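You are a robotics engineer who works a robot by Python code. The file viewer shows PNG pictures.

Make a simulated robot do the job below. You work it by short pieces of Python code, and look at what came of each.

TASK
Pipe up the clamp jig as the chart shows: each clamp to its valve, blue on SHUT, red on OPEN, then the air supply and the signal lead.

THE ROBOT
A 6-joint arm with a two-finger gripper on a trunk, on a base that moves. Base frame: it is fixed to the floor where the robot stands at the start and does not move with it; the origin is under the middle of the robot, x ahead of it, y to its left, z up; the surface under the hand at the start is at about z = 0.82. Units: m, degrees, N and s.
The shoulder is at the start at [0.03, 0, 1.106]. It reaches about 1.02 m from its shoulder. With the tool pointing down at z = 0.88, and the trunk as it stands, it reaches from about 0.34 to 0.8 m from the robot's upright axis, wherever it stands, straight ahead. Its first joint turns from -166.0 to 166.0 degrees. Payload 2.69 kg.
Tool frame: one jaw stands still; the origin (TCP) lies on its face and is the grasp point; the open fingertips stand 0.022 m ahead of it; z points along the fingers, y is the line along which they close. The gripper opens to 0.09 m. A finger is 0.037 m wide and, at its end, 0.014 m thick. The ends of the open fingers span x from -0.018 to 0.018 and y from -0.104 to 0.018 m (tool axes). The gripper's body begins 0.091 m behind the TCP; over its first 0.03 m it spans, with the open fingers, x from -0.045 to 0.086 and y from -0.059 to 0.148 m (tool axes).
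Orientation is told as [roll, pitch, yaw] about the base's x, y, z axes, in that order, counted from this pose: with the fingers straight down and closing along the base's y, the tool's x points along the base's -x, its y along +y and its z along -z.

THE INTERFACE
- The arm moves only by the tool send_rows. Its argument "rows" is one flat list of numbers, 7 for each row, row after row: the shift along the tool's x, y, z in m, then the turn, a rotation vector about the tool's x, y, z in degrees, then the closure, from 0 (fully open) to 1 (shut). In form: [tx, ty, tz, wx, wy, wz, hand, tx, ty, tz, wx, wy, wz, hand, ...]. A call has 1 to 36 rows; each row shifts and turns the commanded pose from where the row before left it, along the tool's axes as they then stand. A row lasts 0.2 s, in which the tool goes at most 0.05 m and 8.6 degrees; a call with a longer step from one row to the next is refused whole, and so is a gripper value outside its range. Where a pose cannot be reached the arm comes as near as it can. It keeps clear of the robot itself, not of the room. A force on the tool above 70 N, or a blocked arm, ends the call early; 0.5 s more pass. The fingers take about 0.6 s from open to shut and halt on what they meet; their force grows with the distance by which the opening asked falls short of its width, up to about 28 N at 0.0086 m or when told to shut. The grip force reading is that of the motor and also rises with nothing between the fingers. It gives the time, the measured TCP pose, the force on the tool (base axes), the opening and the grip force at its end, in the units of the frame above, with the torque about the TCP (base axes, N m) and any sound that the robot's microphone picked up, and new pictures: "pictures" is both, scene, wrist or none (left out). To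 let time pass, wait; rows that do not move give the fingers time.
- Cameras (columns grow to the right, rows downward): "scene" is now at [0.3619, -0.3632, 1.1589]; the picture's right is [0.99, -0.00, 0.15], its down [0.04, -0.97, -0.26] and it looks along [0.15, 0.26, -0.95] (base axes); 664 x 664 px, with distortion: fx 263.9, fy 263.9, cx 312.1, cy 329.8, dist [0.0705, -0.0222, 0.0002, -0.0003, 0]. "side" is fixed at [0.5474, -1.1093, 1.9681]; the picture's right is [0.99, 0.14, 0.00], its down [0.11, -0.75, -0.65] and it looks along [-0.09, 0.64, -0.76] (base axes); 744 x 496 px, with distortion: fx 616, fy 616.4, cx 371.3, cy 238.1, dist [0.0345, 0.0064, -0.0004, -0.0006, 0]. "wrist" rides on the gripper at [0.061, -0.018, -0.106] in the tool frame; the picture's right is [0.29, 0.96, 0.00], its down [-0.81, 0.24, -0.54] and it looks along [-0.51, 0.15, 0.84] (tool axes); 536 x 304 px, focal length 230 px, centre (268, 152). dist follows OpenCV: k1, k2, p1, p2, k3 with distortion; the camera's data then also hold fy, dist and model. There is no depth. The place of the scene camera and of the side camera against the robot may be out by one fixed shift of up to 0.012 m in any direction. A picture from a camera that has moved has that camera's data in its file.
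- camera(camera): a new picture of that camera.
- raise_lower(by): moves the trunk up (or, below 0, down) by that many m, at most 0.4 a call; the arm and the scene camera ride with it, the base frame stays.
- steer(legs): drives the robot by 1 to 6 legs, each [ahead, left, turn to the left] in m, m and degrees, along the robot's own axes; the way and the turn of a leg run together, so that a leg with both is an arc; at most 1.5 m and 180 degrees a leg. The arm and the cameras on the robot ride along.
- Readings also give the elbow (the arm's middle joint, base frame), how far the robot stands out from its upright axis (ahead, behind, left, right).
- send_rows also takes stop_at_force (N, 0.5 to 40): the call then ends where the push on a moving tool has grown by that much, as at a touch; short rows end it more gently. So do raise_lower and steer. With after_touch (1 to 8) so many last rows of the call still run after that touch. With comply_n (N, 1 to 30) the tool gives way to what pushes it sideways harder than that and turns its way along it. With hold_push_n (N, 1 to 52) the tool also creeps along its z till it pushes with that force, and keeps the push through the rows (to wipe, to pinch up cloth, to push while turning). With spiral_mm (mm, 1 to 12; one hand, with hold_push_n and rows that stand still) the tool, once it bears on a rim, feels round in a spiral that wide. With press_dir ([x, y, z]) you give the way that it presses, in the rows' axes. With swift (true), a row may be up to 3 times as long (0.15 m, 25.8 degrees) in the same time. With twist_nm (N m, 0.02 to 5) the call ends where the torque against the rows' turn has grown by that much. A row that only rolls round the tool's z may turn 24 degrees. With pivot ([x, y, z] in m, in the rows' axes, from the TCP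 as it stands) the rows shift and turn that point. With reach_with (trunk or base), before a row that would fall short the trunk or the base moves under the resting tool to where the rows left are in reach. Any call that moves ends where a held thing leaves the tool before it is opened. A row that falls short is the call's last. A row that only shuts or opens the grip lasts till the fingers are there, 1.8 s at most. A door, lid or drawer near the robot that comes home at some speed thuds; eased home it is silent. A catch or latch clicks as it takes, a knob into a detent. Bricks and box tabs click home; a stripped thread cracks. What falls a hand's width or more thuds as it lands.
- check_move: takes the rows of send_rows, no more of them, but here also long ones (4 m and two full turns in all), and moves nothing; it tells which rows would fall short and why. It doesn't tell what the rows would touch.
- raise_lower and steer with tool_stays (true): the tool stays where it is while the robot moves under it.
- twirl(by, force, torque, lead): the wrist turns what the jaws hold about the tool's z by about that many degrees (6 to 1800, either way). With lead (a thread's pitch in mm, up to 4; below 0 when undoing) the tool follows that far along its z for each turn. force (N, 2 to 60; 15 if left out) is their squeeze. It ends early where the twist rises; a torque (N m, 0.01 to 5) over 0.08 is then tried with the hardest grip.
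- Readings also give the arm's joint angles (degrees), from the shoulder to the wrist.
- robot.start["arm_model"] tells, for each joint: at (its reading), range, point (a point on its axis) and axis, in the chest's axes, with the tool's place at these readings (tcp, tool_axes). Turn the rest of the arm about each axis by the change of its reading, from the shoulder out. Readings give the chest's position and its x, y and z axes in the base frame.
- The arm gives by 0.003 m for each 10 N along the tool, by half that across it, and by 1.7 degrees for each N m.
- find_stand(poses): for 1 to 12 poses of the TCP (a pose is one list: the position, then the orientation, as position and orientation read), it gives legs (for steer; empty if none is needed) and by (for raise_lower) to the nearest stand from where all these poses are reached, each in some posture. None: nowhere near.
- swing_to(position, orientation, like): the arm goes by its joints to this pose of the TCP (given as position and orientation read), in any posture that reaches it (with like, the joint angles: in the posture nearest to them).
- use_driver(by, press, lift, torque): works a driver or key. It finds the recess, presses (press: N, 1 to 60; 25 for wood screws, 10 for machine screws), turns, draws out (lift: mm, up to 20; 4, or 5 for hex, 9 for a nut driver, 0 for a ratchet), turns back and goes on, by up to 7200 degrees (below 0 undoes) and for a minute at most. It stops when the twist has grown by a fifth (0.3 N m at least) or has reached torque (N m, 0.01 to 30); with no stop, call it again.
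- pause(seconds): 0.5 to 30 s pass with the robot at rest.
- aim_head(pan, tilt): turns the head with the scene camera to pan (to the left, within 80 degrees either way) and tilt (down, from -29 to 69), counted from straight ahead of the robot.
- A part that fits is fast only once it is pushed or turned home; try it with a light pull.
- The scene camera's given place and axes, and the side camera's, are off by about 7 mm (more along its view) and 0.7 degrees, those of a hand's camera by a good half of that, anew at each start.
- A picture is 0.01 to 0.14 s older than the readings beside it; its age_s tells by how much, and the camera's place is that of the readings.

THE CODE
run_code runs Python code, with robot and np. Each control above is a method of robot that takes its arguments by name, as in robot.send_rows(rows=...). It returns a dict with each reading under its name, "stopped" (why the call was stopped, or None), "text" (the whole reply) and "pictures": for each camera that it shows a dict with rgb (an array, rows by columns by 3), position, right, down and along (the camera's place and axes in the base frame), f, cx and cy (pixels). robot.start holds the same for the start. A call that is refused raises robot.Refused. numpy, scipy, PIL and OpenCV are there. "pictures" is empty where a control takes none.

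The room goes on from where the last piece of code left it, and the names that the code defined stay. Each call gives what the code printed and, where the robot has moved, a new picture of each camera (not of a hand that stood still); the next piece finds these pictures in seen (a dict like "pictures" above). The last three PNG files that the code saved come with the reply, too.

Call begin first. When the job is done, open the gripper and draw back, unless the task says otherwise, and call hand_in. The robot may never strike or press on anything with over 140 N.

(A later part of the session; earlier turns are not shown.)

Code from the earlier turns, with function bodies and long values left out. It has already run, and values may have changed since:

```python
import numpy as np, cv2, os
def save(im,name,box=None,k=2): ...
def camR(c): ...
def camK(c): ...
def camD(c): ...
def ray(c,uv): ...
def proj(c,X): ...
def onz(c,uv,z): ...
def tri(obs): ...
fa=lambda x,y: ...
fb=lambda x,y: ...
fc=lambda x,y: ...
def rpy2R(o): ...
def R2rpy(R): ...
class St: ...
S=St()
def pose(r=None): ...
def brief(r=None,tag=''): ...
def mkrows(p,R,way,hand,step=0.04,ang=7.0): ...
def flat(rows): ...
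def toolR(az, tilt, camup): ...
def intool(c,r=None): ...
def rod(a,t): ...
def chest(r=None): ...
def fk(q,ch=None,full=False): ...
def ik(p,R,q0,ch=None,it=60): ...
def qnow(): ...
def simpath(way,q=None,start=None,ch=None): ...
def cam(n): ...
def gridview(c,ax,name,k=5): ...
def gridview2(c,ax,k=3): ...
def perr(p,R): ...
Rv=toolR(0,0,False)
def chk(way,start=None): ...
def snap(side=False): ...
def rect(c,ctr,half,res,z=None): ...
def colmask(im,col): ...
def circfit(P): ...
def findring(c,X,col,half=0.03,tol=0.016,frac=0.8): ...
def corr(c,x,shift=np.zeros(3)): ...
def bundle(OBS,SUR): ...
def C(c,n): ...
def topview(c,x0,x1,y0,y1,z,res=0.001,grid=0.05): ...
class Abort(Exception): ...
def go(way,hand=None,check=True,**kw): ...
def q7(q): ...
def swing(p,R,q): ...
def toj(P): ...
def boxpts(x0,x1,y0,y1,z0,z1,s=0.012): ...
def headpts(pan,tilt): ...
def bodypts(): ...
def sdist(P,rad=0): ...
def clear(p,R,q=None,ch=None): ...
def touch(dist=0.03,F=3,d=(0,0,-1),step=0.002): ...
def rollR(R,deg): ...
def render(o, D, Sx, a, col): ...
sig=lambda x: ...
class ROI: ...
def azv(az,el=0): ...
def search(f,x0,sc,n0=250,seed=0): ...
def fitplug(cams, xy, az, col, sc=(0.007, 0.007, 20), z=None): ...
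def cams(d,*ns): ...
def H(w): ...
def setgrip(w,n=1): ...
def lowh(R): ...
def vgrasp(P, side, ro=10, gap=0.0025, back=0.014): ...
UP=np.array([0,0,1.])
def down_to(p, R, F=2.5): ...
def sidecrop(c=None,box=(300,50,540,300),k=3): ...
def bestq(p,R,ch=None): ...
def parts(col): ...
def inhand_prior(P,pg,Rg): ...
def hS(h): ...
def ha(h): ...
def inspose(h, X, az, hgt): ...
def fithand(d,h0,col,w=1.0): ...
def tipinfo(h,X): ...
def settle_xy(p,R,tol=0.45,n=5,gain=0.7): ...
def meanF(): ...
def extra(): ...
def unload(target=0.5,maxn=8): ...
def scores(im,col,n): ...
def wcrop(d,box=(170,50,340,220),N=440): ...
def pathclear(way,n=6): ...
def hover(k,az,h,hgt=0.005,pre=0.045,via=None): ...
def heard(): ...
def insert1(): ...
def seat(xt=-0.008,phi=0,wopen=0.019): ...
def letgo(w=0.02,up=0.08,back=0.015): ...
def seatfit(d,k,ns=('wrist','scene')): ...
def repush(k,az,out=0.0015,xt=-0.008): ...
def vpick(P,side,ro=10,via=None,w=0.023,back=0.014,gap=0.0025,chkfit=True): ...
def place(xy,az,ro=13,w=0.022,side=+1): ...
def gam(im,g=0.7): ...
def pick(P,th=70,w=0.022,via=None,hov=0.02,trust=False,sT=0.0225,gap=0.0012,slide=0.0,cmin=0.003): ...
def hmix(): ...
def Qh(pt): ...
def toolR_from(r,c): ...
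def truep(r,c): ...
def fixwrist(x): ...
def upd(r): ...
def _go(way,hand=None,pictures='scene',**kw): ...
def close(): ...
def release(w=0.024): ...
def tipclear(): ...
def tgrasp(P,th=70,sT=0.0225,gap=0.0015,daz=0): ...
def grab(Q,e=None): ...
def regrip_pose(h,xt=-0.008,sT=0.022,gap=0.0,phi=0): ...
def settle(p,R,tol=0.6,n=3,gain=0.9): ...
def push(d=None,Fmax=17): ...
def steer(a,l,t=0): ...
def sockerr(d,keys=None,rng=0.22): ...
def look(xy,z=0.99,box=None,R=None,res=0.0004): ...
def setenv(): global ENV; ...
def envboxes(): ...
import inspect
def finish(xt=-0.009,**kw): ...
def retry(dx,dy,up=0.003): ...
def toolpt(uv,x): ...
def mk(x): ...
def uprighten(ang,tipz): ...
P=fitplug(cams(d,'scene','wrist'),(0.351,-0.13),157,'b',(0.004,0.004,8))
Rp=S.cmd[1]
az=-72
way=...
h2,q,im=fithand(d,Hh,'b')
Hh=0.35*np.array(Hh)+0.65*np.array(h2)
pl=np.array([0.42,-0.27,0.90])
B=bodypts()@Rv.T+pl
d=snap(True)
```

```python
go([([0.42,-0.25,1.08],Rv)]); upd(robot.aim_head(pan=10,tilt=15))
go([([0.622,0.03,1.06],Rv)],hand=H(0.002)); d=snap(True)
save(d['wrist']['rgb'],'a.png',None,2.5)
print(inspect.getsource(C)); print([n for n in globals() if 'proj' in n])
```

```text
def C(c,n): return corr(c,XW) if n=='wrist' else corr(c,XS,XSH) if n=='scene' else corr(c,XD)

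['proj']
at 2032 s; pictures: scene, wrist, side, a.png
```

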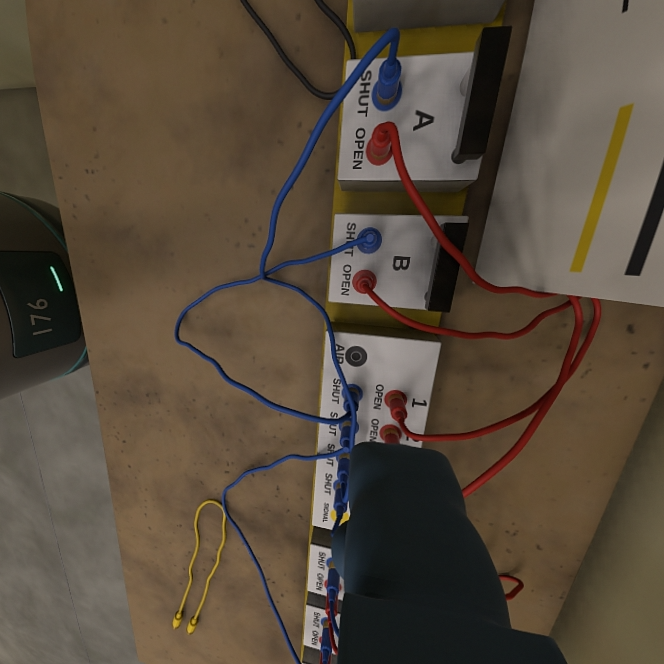

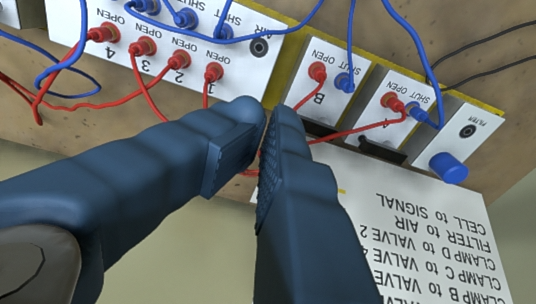

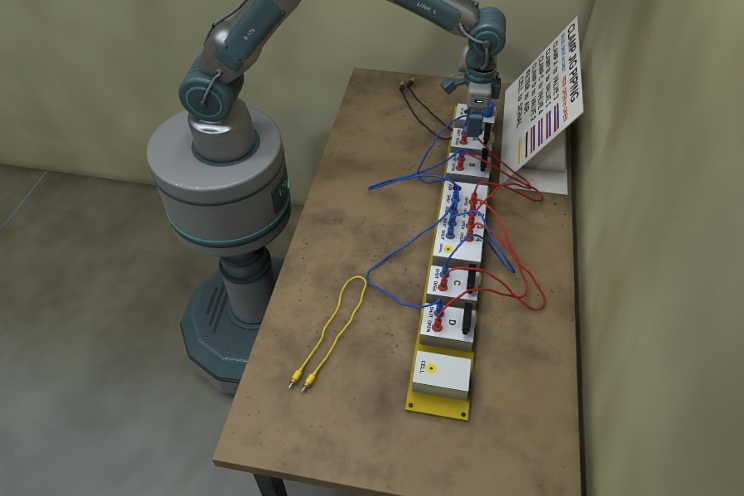

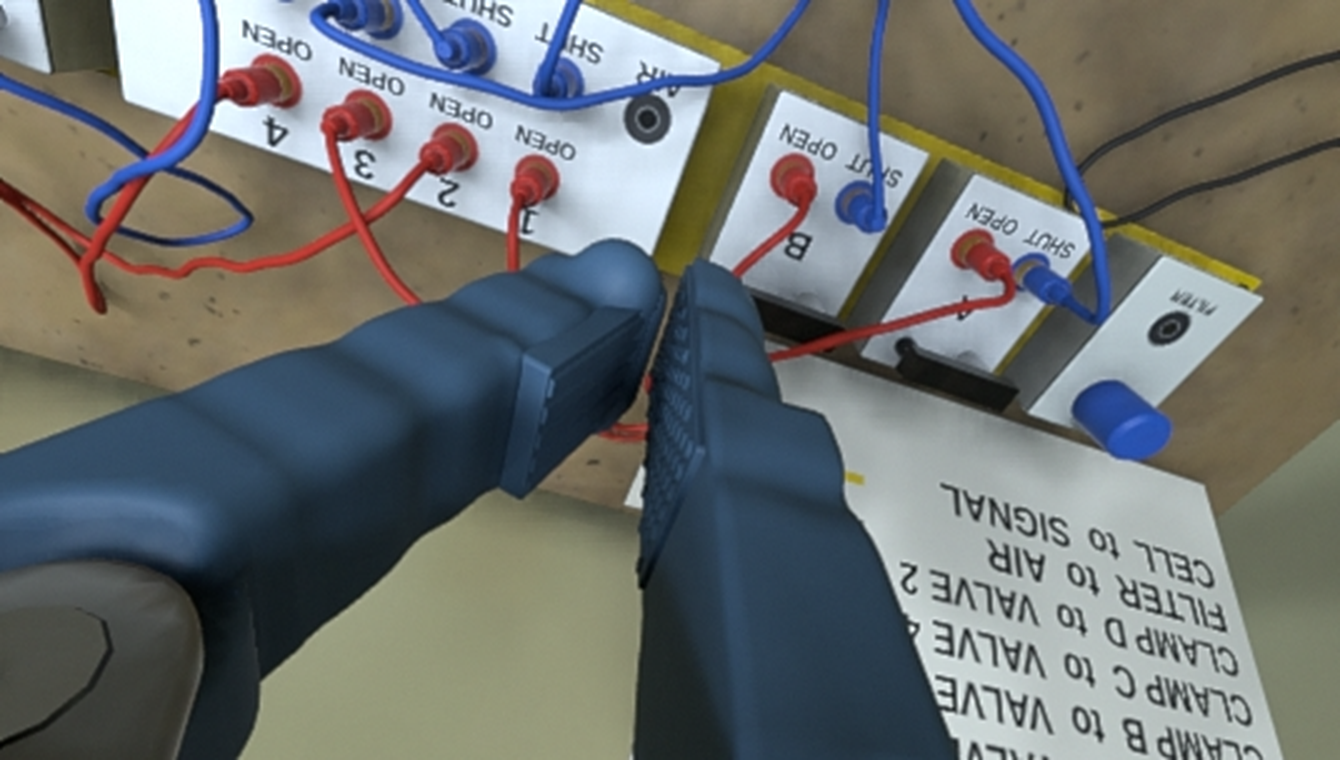

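```python
dA=d
go([([0.50,-0.08,1.06],Rv),([0.50,-0.08,1.02],Rv)]); dB=snap(True)
save(gam(dB['scene']['rgb']),'a.png',(330,60,664,420),3)
# two top views at several heights: the hose coincides at its own height
ims=[]
for z in (0.89,0.905,0.92):
    a=topview(C(dA['scene'],'scene'),0.53,0.65,-0.06,0.08,z,0.0003,0.02); b=topview(C(dB['scene'],'scene'),0.53,0.65,-0.06,0.08,z,0.0003,0.02)
    ims.append(gam(((a.astype(int)+b)//2).astype(np.uint8)))
save(np.hstack(ims),'c.png',None,1.3)
```

```text
at 2035 s; pictures: scene, wrist, side, a.png, c.png
```

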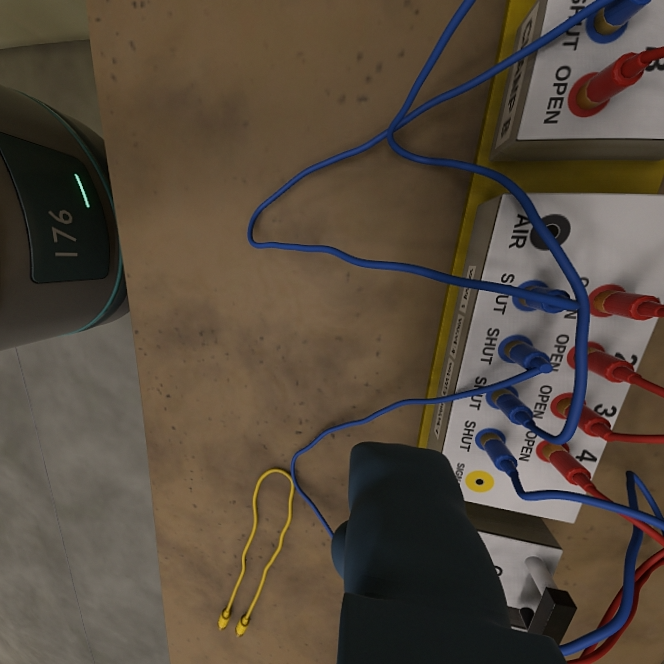

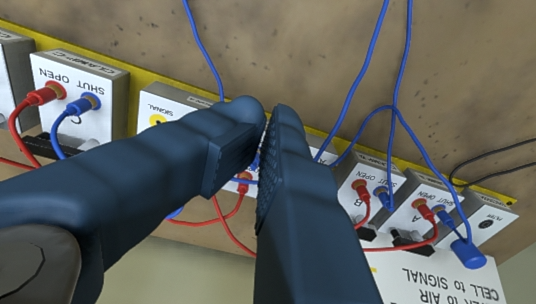

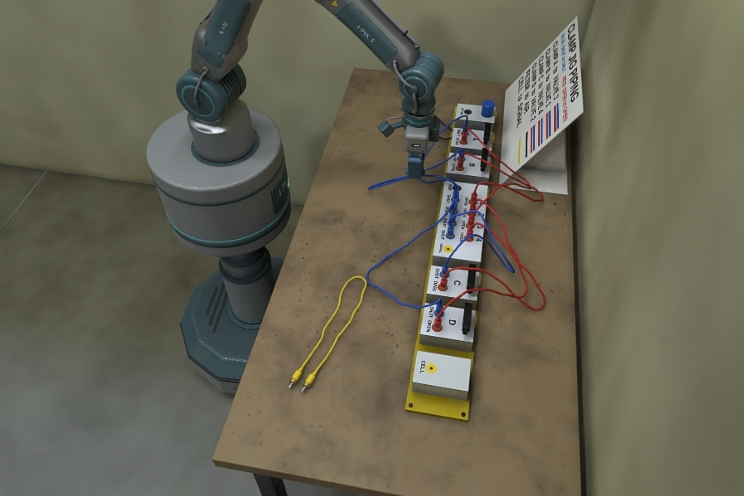

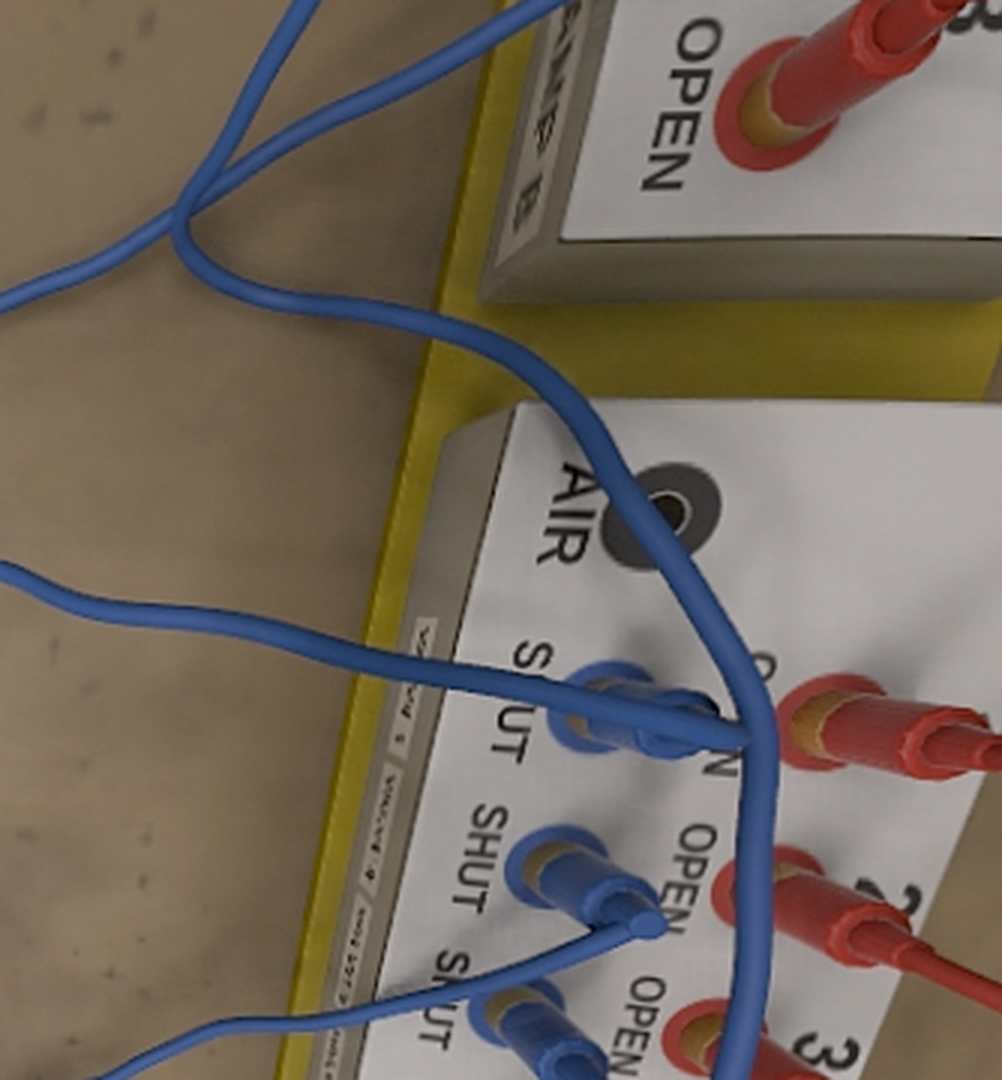

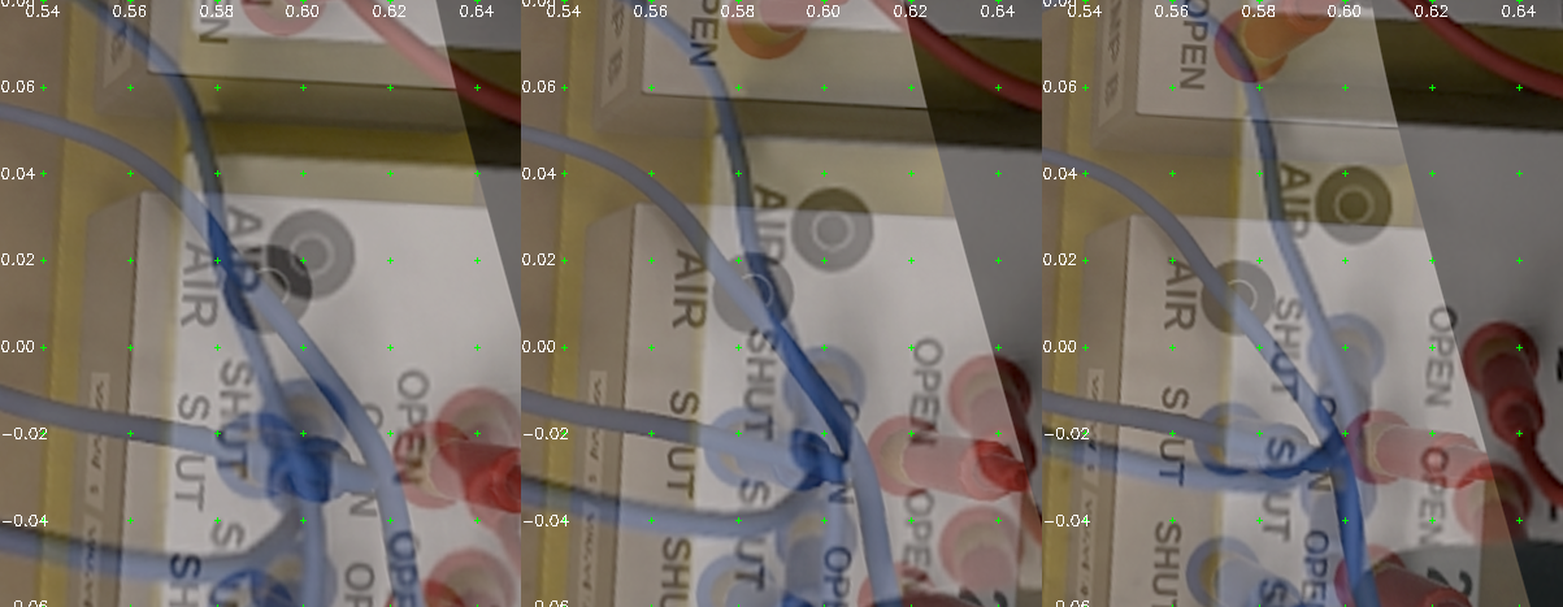

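```python
go([([0.53,-0.02,1.06],Rv)]); upd(robot.aim_head(pan=70,tilt=20))
Rs=toolR(-68,0,False); X=np.array([0.579,0.028,0.889]); p0=X-Rs@np.array([0,-0.007,0.013])
way=[(p0+0.13*UP,Rs),(p0+0.035*UP,Rs)]; print(simpath(way),pathclear(way),clear(p0,Rs),p0)
go(way,hand=H(0.018)); settle_xy(p0,Rs); d=snap()
go([(S.cmd[0]-0.035*UP,Rs)],step=0.006,stop_at_force=3); brief(); e=snap()
save(np.hstack([wcrop(d,(170,50,350,200)),wcrop(e,(170,50,350,200))]),'a.png',None,1.5)
```

```text
{'margin': np.float64(47.6), 'err': np.float64(0.0), 'jump': np.float64(4.2), 'qs': [array([ 1., 31., 90.,  0., 58., 67.]), array([ 1., 38., 95.,  0., 47., 67.])]} (0.0206, 'jig') (0.0775, 'plugBo') [0.5855 0.0306 0.902 ]
 t 2046.5 p [0.58539, 0.03068, 0.90243] o [0.091, 0.078, -68.008] F [-0.5, 0.6, 0.5] w 0.0175 g 0.1 q [1.2, 40.6, 0.0, 96.0, 0.1, 43.1, 66.9] 
   >> joints allow a turn about the tool's z of: [100.0, -240.0]
at 2047 s; pictures: scene, wrist, side, a.png
```

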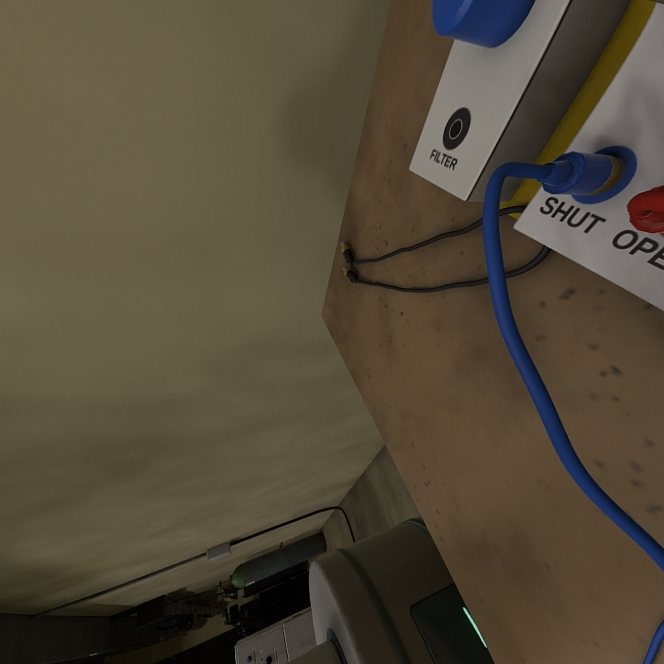

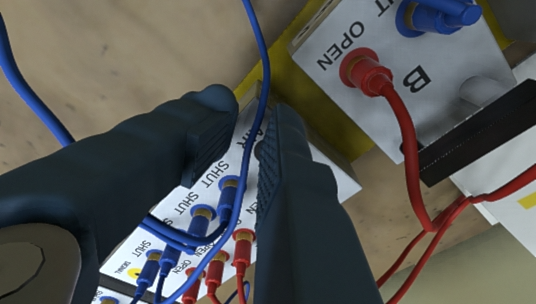

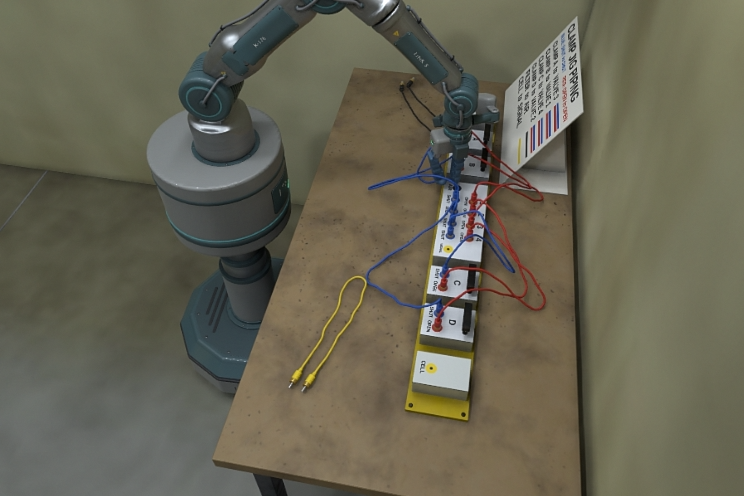

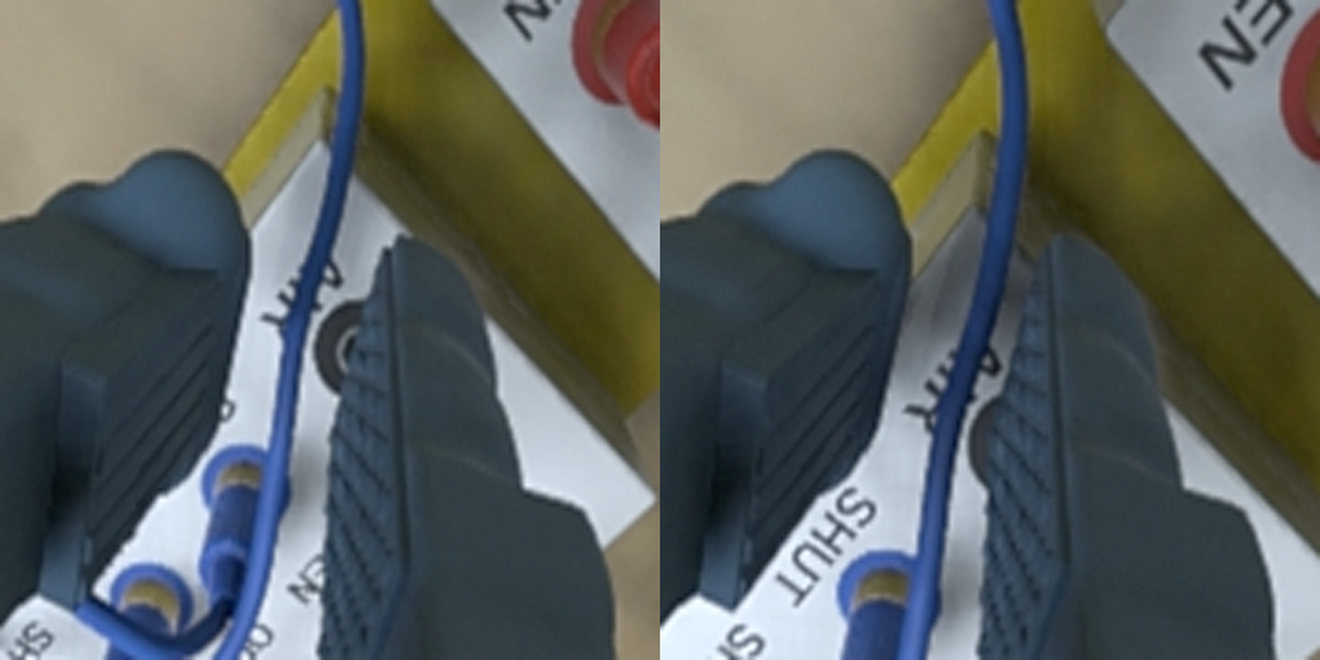

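```python
go([(S.cmd[0]-0.003*UP,Rs)],step=0.003,stop_at_force=3)
r=upd(robot.send_rows(rows=flat([[0]*6+[H(w)] for w in(0.012,0.008,0.005,0.001,0.001,0.001)]),pictures='scene')); S.hand=H(0.001); brief()
pA=S.cmd[0].copy()
go([(pA+np.array([0.0,-0.015,0.085]),Rs)],step=0.006,stop_at_force=2.5); brief(); d=snap(True); a=d['side']['rgb'][110:260,380:510]
if not S.r['stopped']:
    go([(pA+np.array([-0.085,-0.025,0.085]),toolR(-52,0,False))],step=0.006,stop_at_force=2.5); brief(); d=snap(True)
save(np.hstack([a,d['side']['rgb'][110:260,380:510]]),'a.png',None,6)
```

```text
t 2049.4 p [0.58559, 0.0306, 0.89958] o [-0.034, 0.14, -68.009] F [0.1, 0.0, 0.1] w 0.0033 g 28.4 q [1.2, 41.0, 0.0, 95.9, 0.1, 43.0, 66.9] 
   >> mean force: [0.07, 0.14, -0.16] | joints allow a turn about the tool's z of: [100.0, -240.0]
 t 2053.3 p [0.58452, 0.01536, 0.98451] o [-0.007, 0.156, -68.014] F [0.1, 0.2, 0.7] w 0.0033 g 28.1 q [2.7, 33.9, 0.0, 93.6, 0.2, 52.5, 65.4] 
   >> joints allow a turn about the tool's z of: [100.0, -230.0]
 t 2057.7 p [0.50767, 0.00614, 0.98412] o [-0.118, 0.179, -53.067] F [1.3, -1.6, -0.8] w 0.0033 g 27.5 q [4.1, 25.1, 0.0, 109.0, 0.0, 45.9, 49.2] STOP:stopped in row 15: the force on the tool changed by as much as was asked; the commanded pose now lies on the row's line, as far along as the tool got
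   >> joints allow a turn about the tool's z of: [120.0, -220.0] | stopped in row 15: the force on the tool changed by as much as was asked; the commanded pose now lies on the row's line, as far along as the tool got
at 2058 s; pictures: scene, wrist, side, a.png
```

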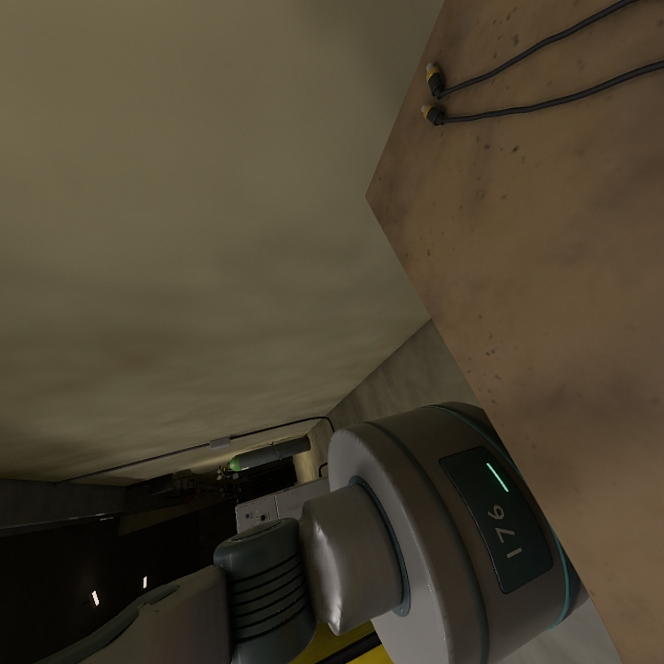

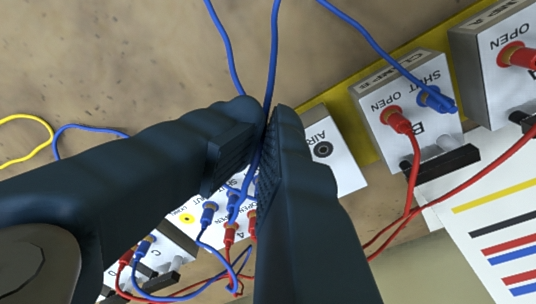

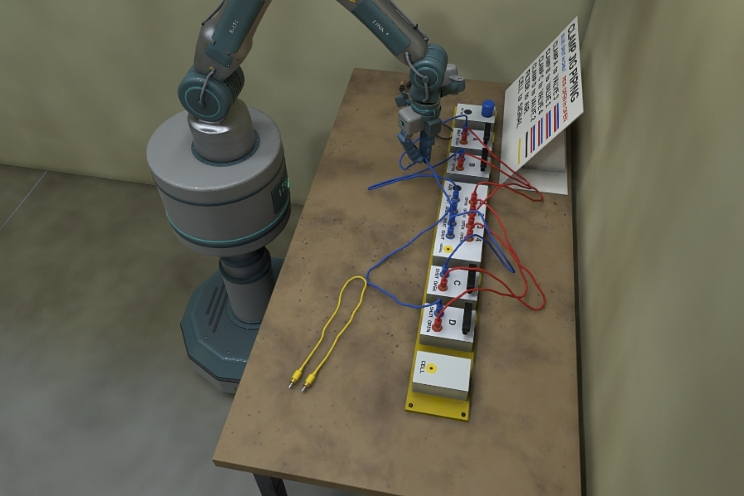

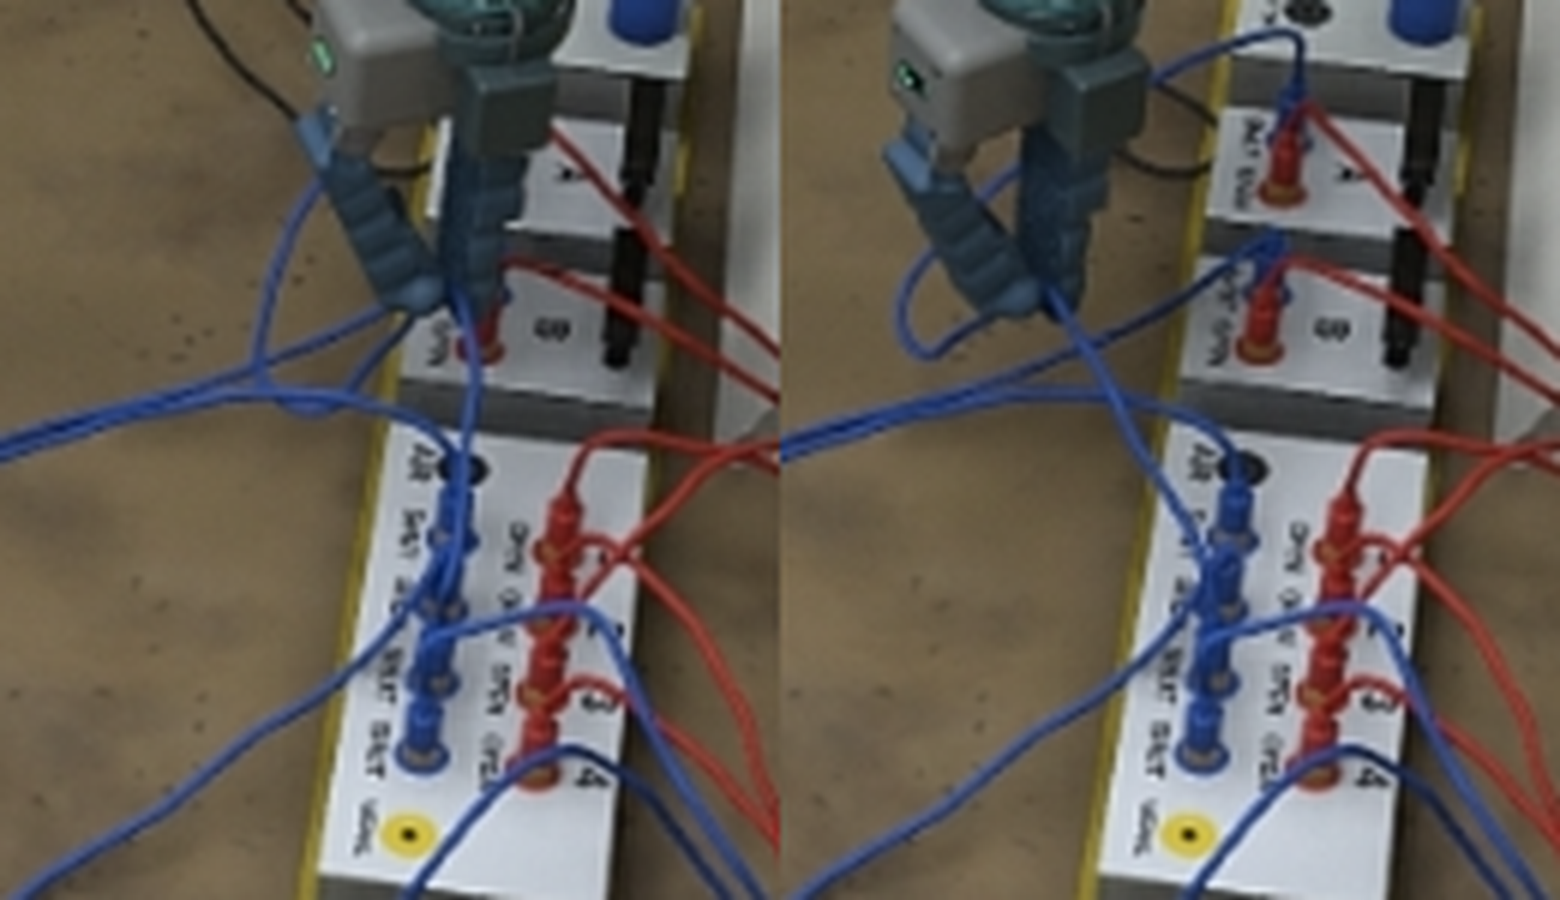

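```python
Rs=toolR(-48,0,False)
go([([0.505,-0.012,0.975],Rs),([0.488,-0.028,0.955],Rs)],step=0.005,stop_at_force=3); brief()
r=upd(robot.send_rows(rows=flat([[0]*6+[H(w)] for w in(0.006,0.01,0.014,0.018,0.018)]),pictures='scene')); S.hand=H(0.018)
go([(S.cmd[0]+0.10*UP,Rs)],step=0.008); upd(robot.aim_head(pan=10,tilt=15))
d=look((0.57,0.04),z=1.06)
save(gam(topview(C(d['scene'],'scene'),0.40,0.70,-0.14,0.2,0.90,0.0004,0.02)),'c.png',None,1)
```

```text
t 2061.1 p [0.48863, -0.02769, 0.95558] o [-0.123, 0.26, -47.885] F [0.5, 0.7, -0.1] w 0.0033 g 28.1 q [8.2, 26.2, 0.0, 112.9, 0.1, 41.0, 39.9] 
   >> joints allow a turn about the tool's z of: [130.0, -210.0]
at 2070 s; pictures: scene, wrist, side, c.png
```

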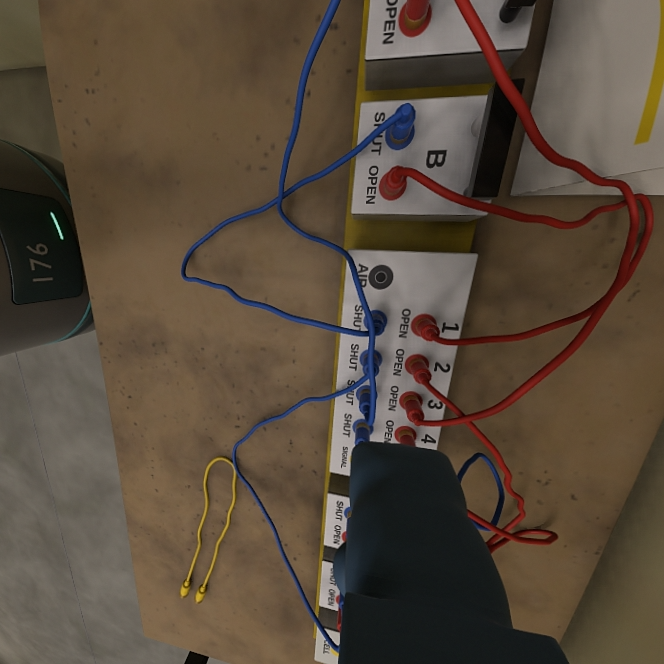

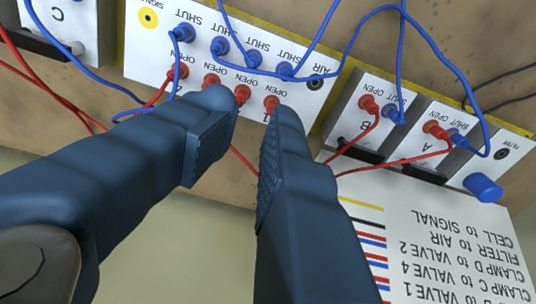

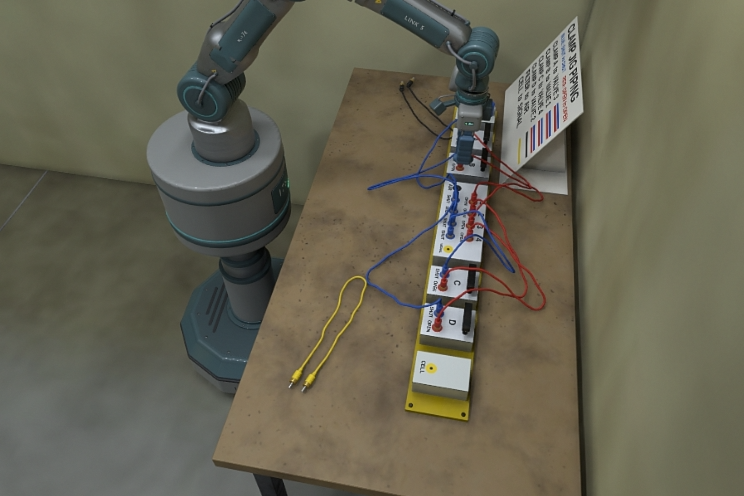

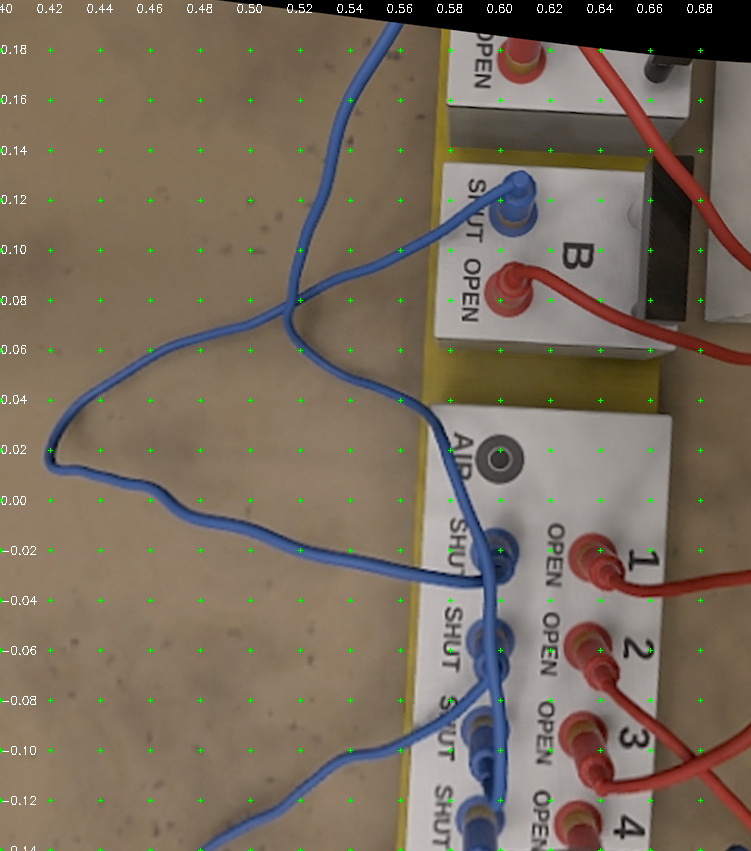

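```python
go([([0.46,0.10,1.12],Rv)]); steer(0.012,0.24)
d=look((0.44,0.47),z=0.99,box=(0.32,0.64,0.26,0.60),res=0.00035); brief()
```

```text
[-0.019, 0.286, 0.7] None 
 t 2075.3 p [0.47003, 0.37963, 0.98904] o [-0.031, 0.025, 0.22] F [-0.5, -0.5, -0.3] w 0.0178 g 0.0 q [-11.1, 20.4, 0.0, 116.0, 0.0, 43.5, 11.4] 
   >> mean force: [0.02, -0.07, -0.07] | joints allow a turn about the tool's z of: [160.0, -180.0]
at 2075 s; pictures: scene, wrist, side, c.png
```

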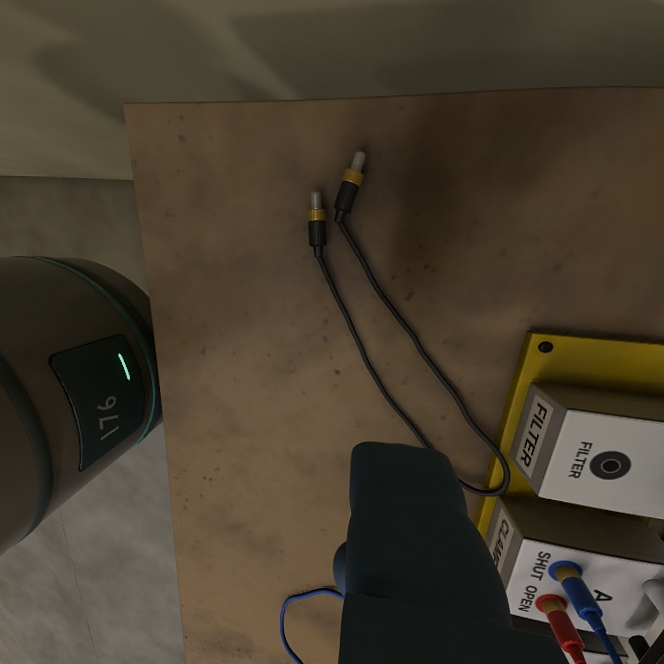

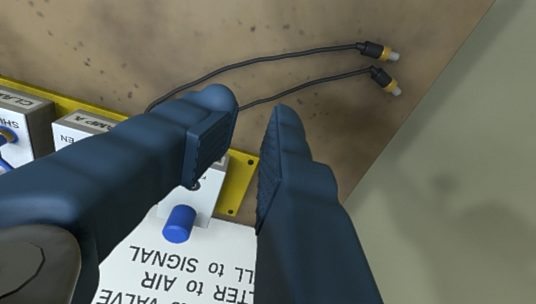

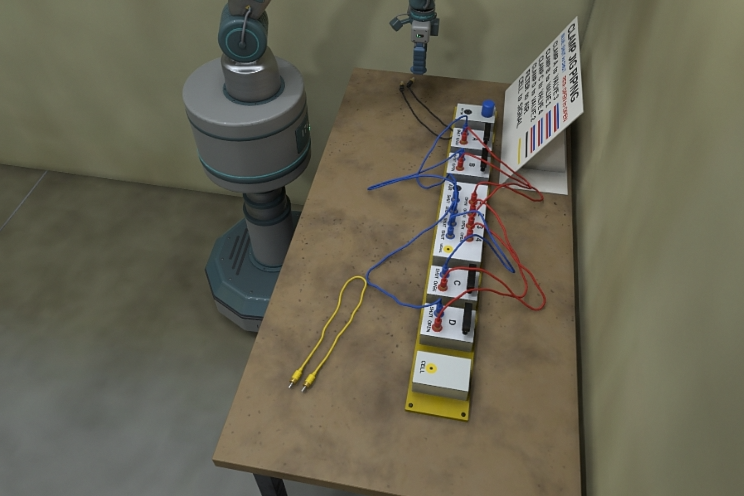

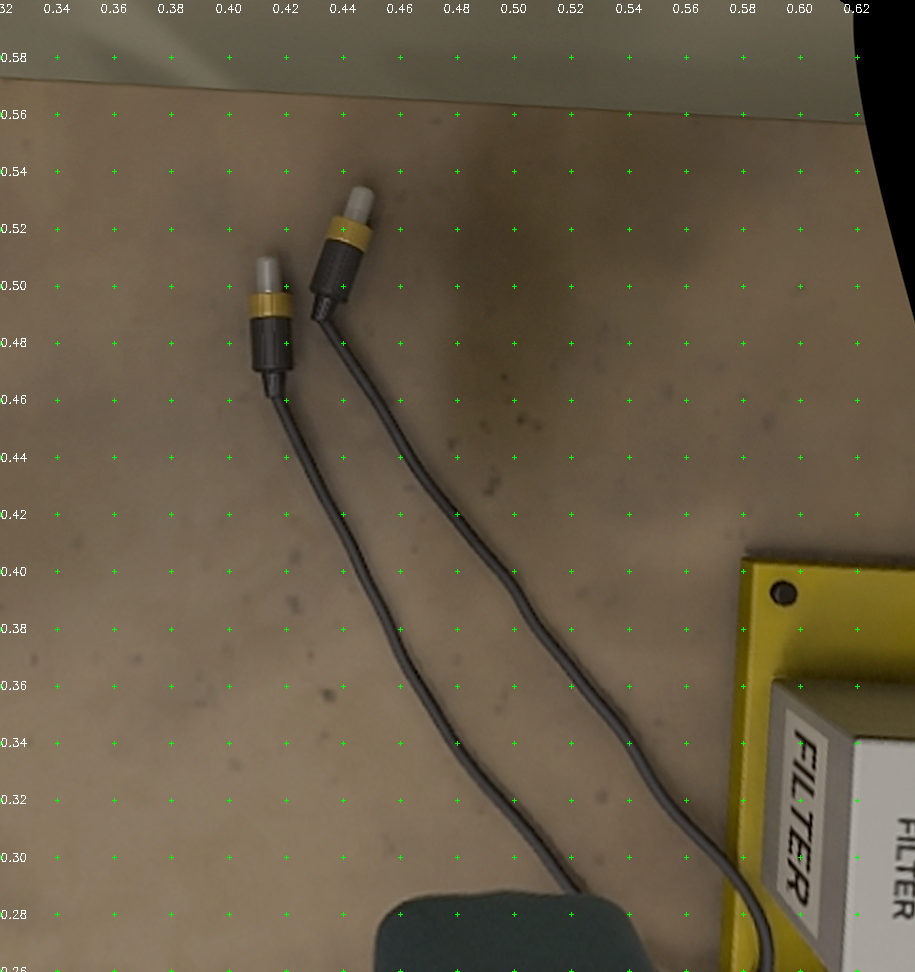

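```python
P=fitplug(cams(d,'scene','wrist'),(0.439,0.509),68,'k',(0.004,0.004,8)); print(P['S'],P['az'],P['q'])
P2=fitplug(cams(d,'scene','wrist'),(0.415,0.484),92,'k',(0.004,0.004,8)); print(P2['S'],P2['az'],P2['q']); save(np.vstack([P['img'],P2['img']]),'a.png',None,1)
go([([0.46,0.40,1.08],Rv)]); steer(-0.004,-0.17)
p,R=vgrasp(P,-1,10,0.0015,0.002); via=[([0.44,0.45,1.04],toolR(40,0,False))]
Rf=rollR(toolR(115,0,False),-10)
print(p,clear(p,R),simpath(via+[(p+0.08*UP,R),(p,R),(p+0.03*UP,R),(np.array([0.43,0.43,p[2]+0.04]),Rf),(np.array([0.355,0.36,p[2]+0.03]),Rf),(np.array([0.355,0.36,p[2]]),Rf)]))
# left plug in the tool frame
for s in (-0.0127,0,0.028): print((R.T@(P2['S']-s*P2['a']-p)*1000).round(1))
```

```text
[0.443  0.5205 0.8279] 72.47752614199659 [0.62, 0.65]
[0.4143 0.4958 0.8279] 94.65893130566974 [0.48, 0.66]
[-0.0229, 0.1155, 0.8] None 
[0.4363 0.5205 0.8422] (0.0693, 'sidewall') {'margin': np.float64(27.7), 'err': np.float64(0.0), 'jump': np.float64(4.2), 'qs': [array([-37.,  26.,  98.,   0.,  56.,  -2.]), array([-39.,  43.,  89.,  11.,  54., -39.]), array([-39.,  50.,  90.,  12.,  46., -41.]), array([-39.,  47.,  90.,  11.,  49., -40.]), array([-35.,  42., 100.,   3.,  49., -81.]), array([-33.,  34., 119.,   3.,  37., -83.]), array([-33.,  37., 119.,   3.,  33., -84.])]}
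[18.4 15.6 17.2]
[30.2 10.9 16.4]
[56.1  0.5 14.6]
at 2078 s; pictures: scene, wrist, side, a.png
```

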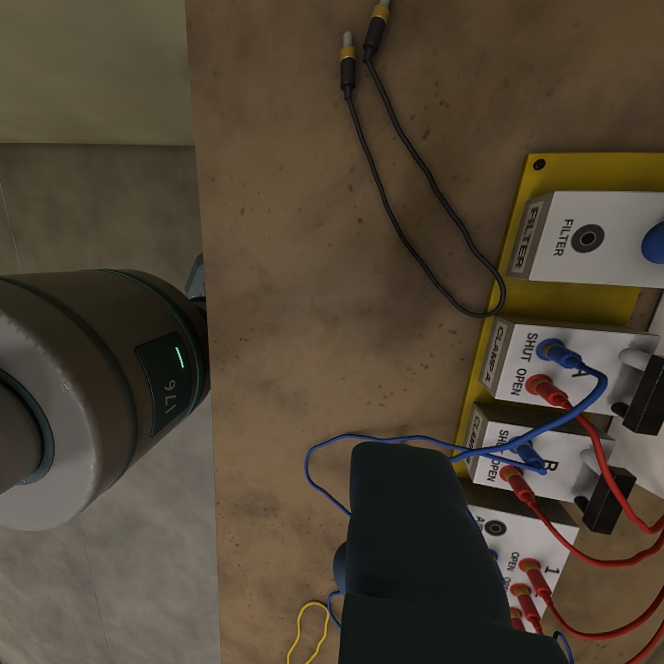

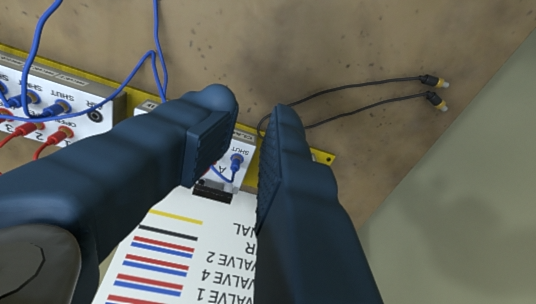

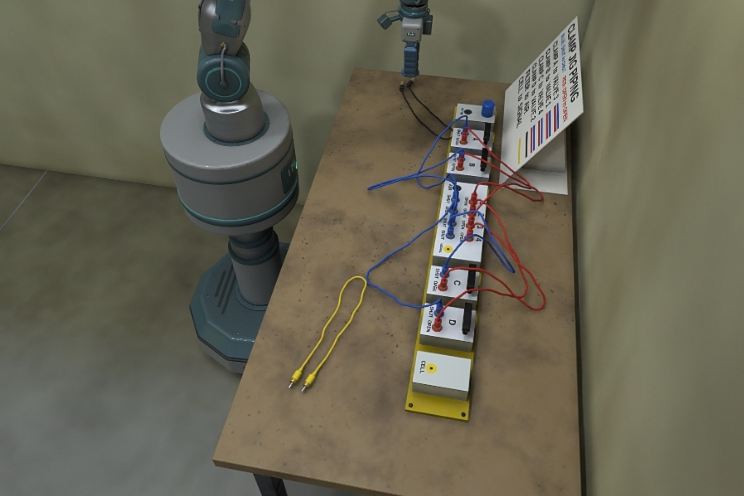

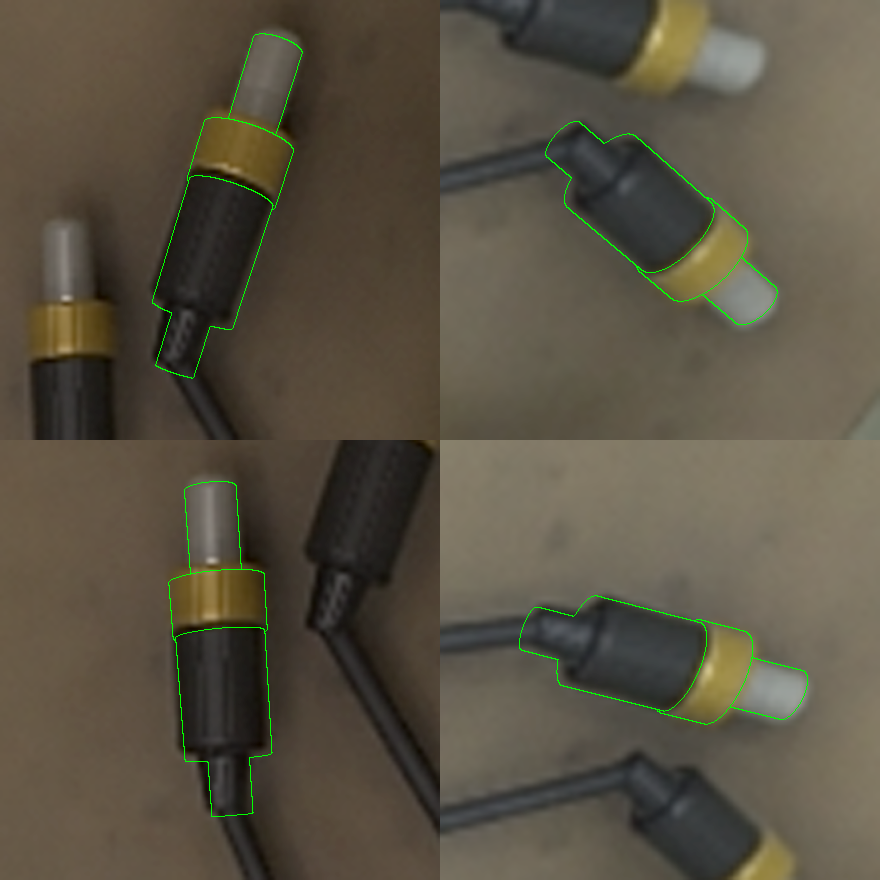

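```python
vpick(P,-1,10,via=via,w=0.022,back=0.001,gap=0.0015); brief()
```

```text
vpick [0.4366 0.5214 0.8422] (0.0571, 'table')
refit [-0.8 -0.   0. ] -0.4 [0.82]
down: dz -0.7 xy err [-0.6  0.2] F [1.1, -0.7, 1.2] True
width 0.0122 25.1
 t 2092.7 p [0.43736, 0.52116, 0.86622] o [9.883, 0.2, 72.526] F [-0.5, 0.3, -0.3] w 0.0122 g 25.1 q [-39.4, 47.3, 0.0, 90.1, 11.0, 48.5, -40.2] 
   >> mean force: [-0.18, 0.04, -0.07] | joints allow a turn about the tool's z of: [210.0, -130.0]
at 2093 s; pictures: scene, wrist, side, a.png
```

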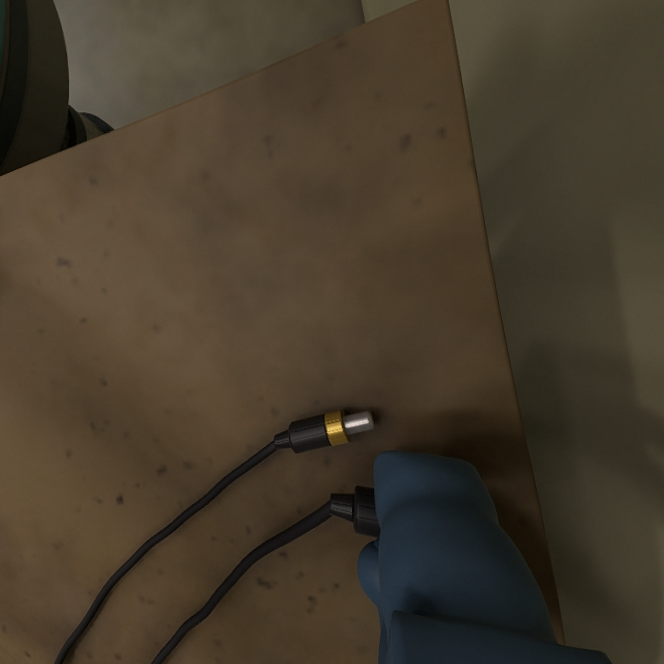

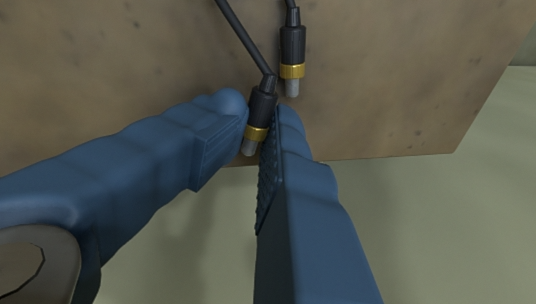

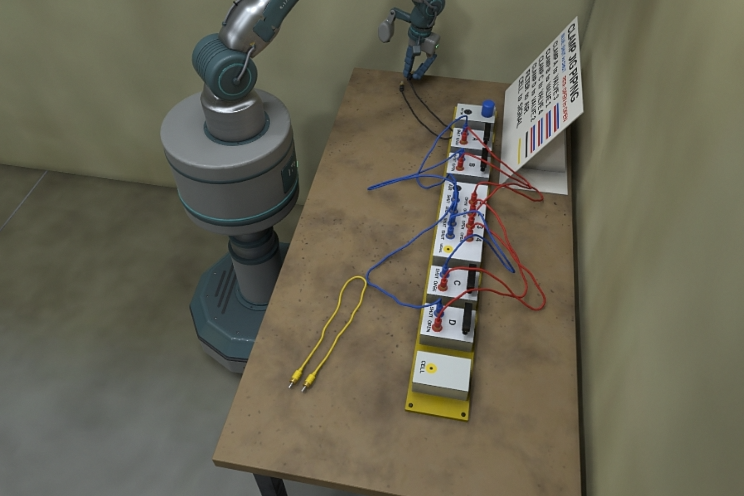

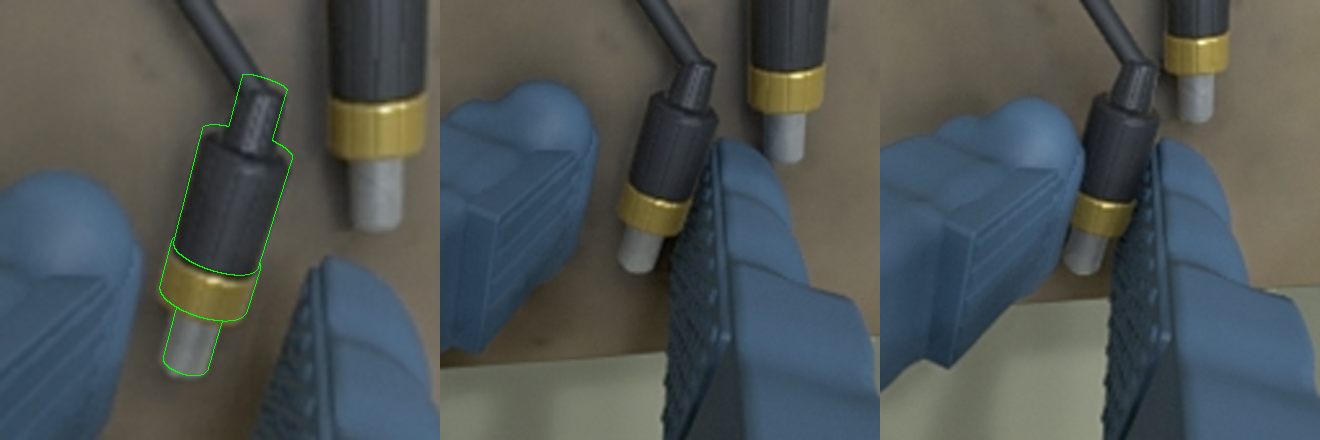

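```python
z=S.cmd[0][2]
way=[(np.array([0.44,0.48,z+0.012]),rollR(toolR(100,0,False),-10)),(np.array([0.39,0.41,z+0.012]),rollR(toolR(120,0,False),-10)),(np.array([0.335,0.36,z]),rollR(toolR(135,0,False),-10))]
print(simpath(way)); go(way,step=0.007,ang=4); d=snap(True); save(d['wrist']['rgb'],'a.png',None,2)
```

```text
{'margin': np.float64(24.2), 'err': np.float64(0.0), 'jump': np.float64(4.2), 'qs': [array([-37.,  45.,  93.,   6.,  51., -66.]), array([-36.,  37., 109.,   2.,  43., -85.]), array([-37.,  33., 123.,  -2.,  34., -96.])]}
at 2100 s; pictures: scene, wrist, side, a.png
```

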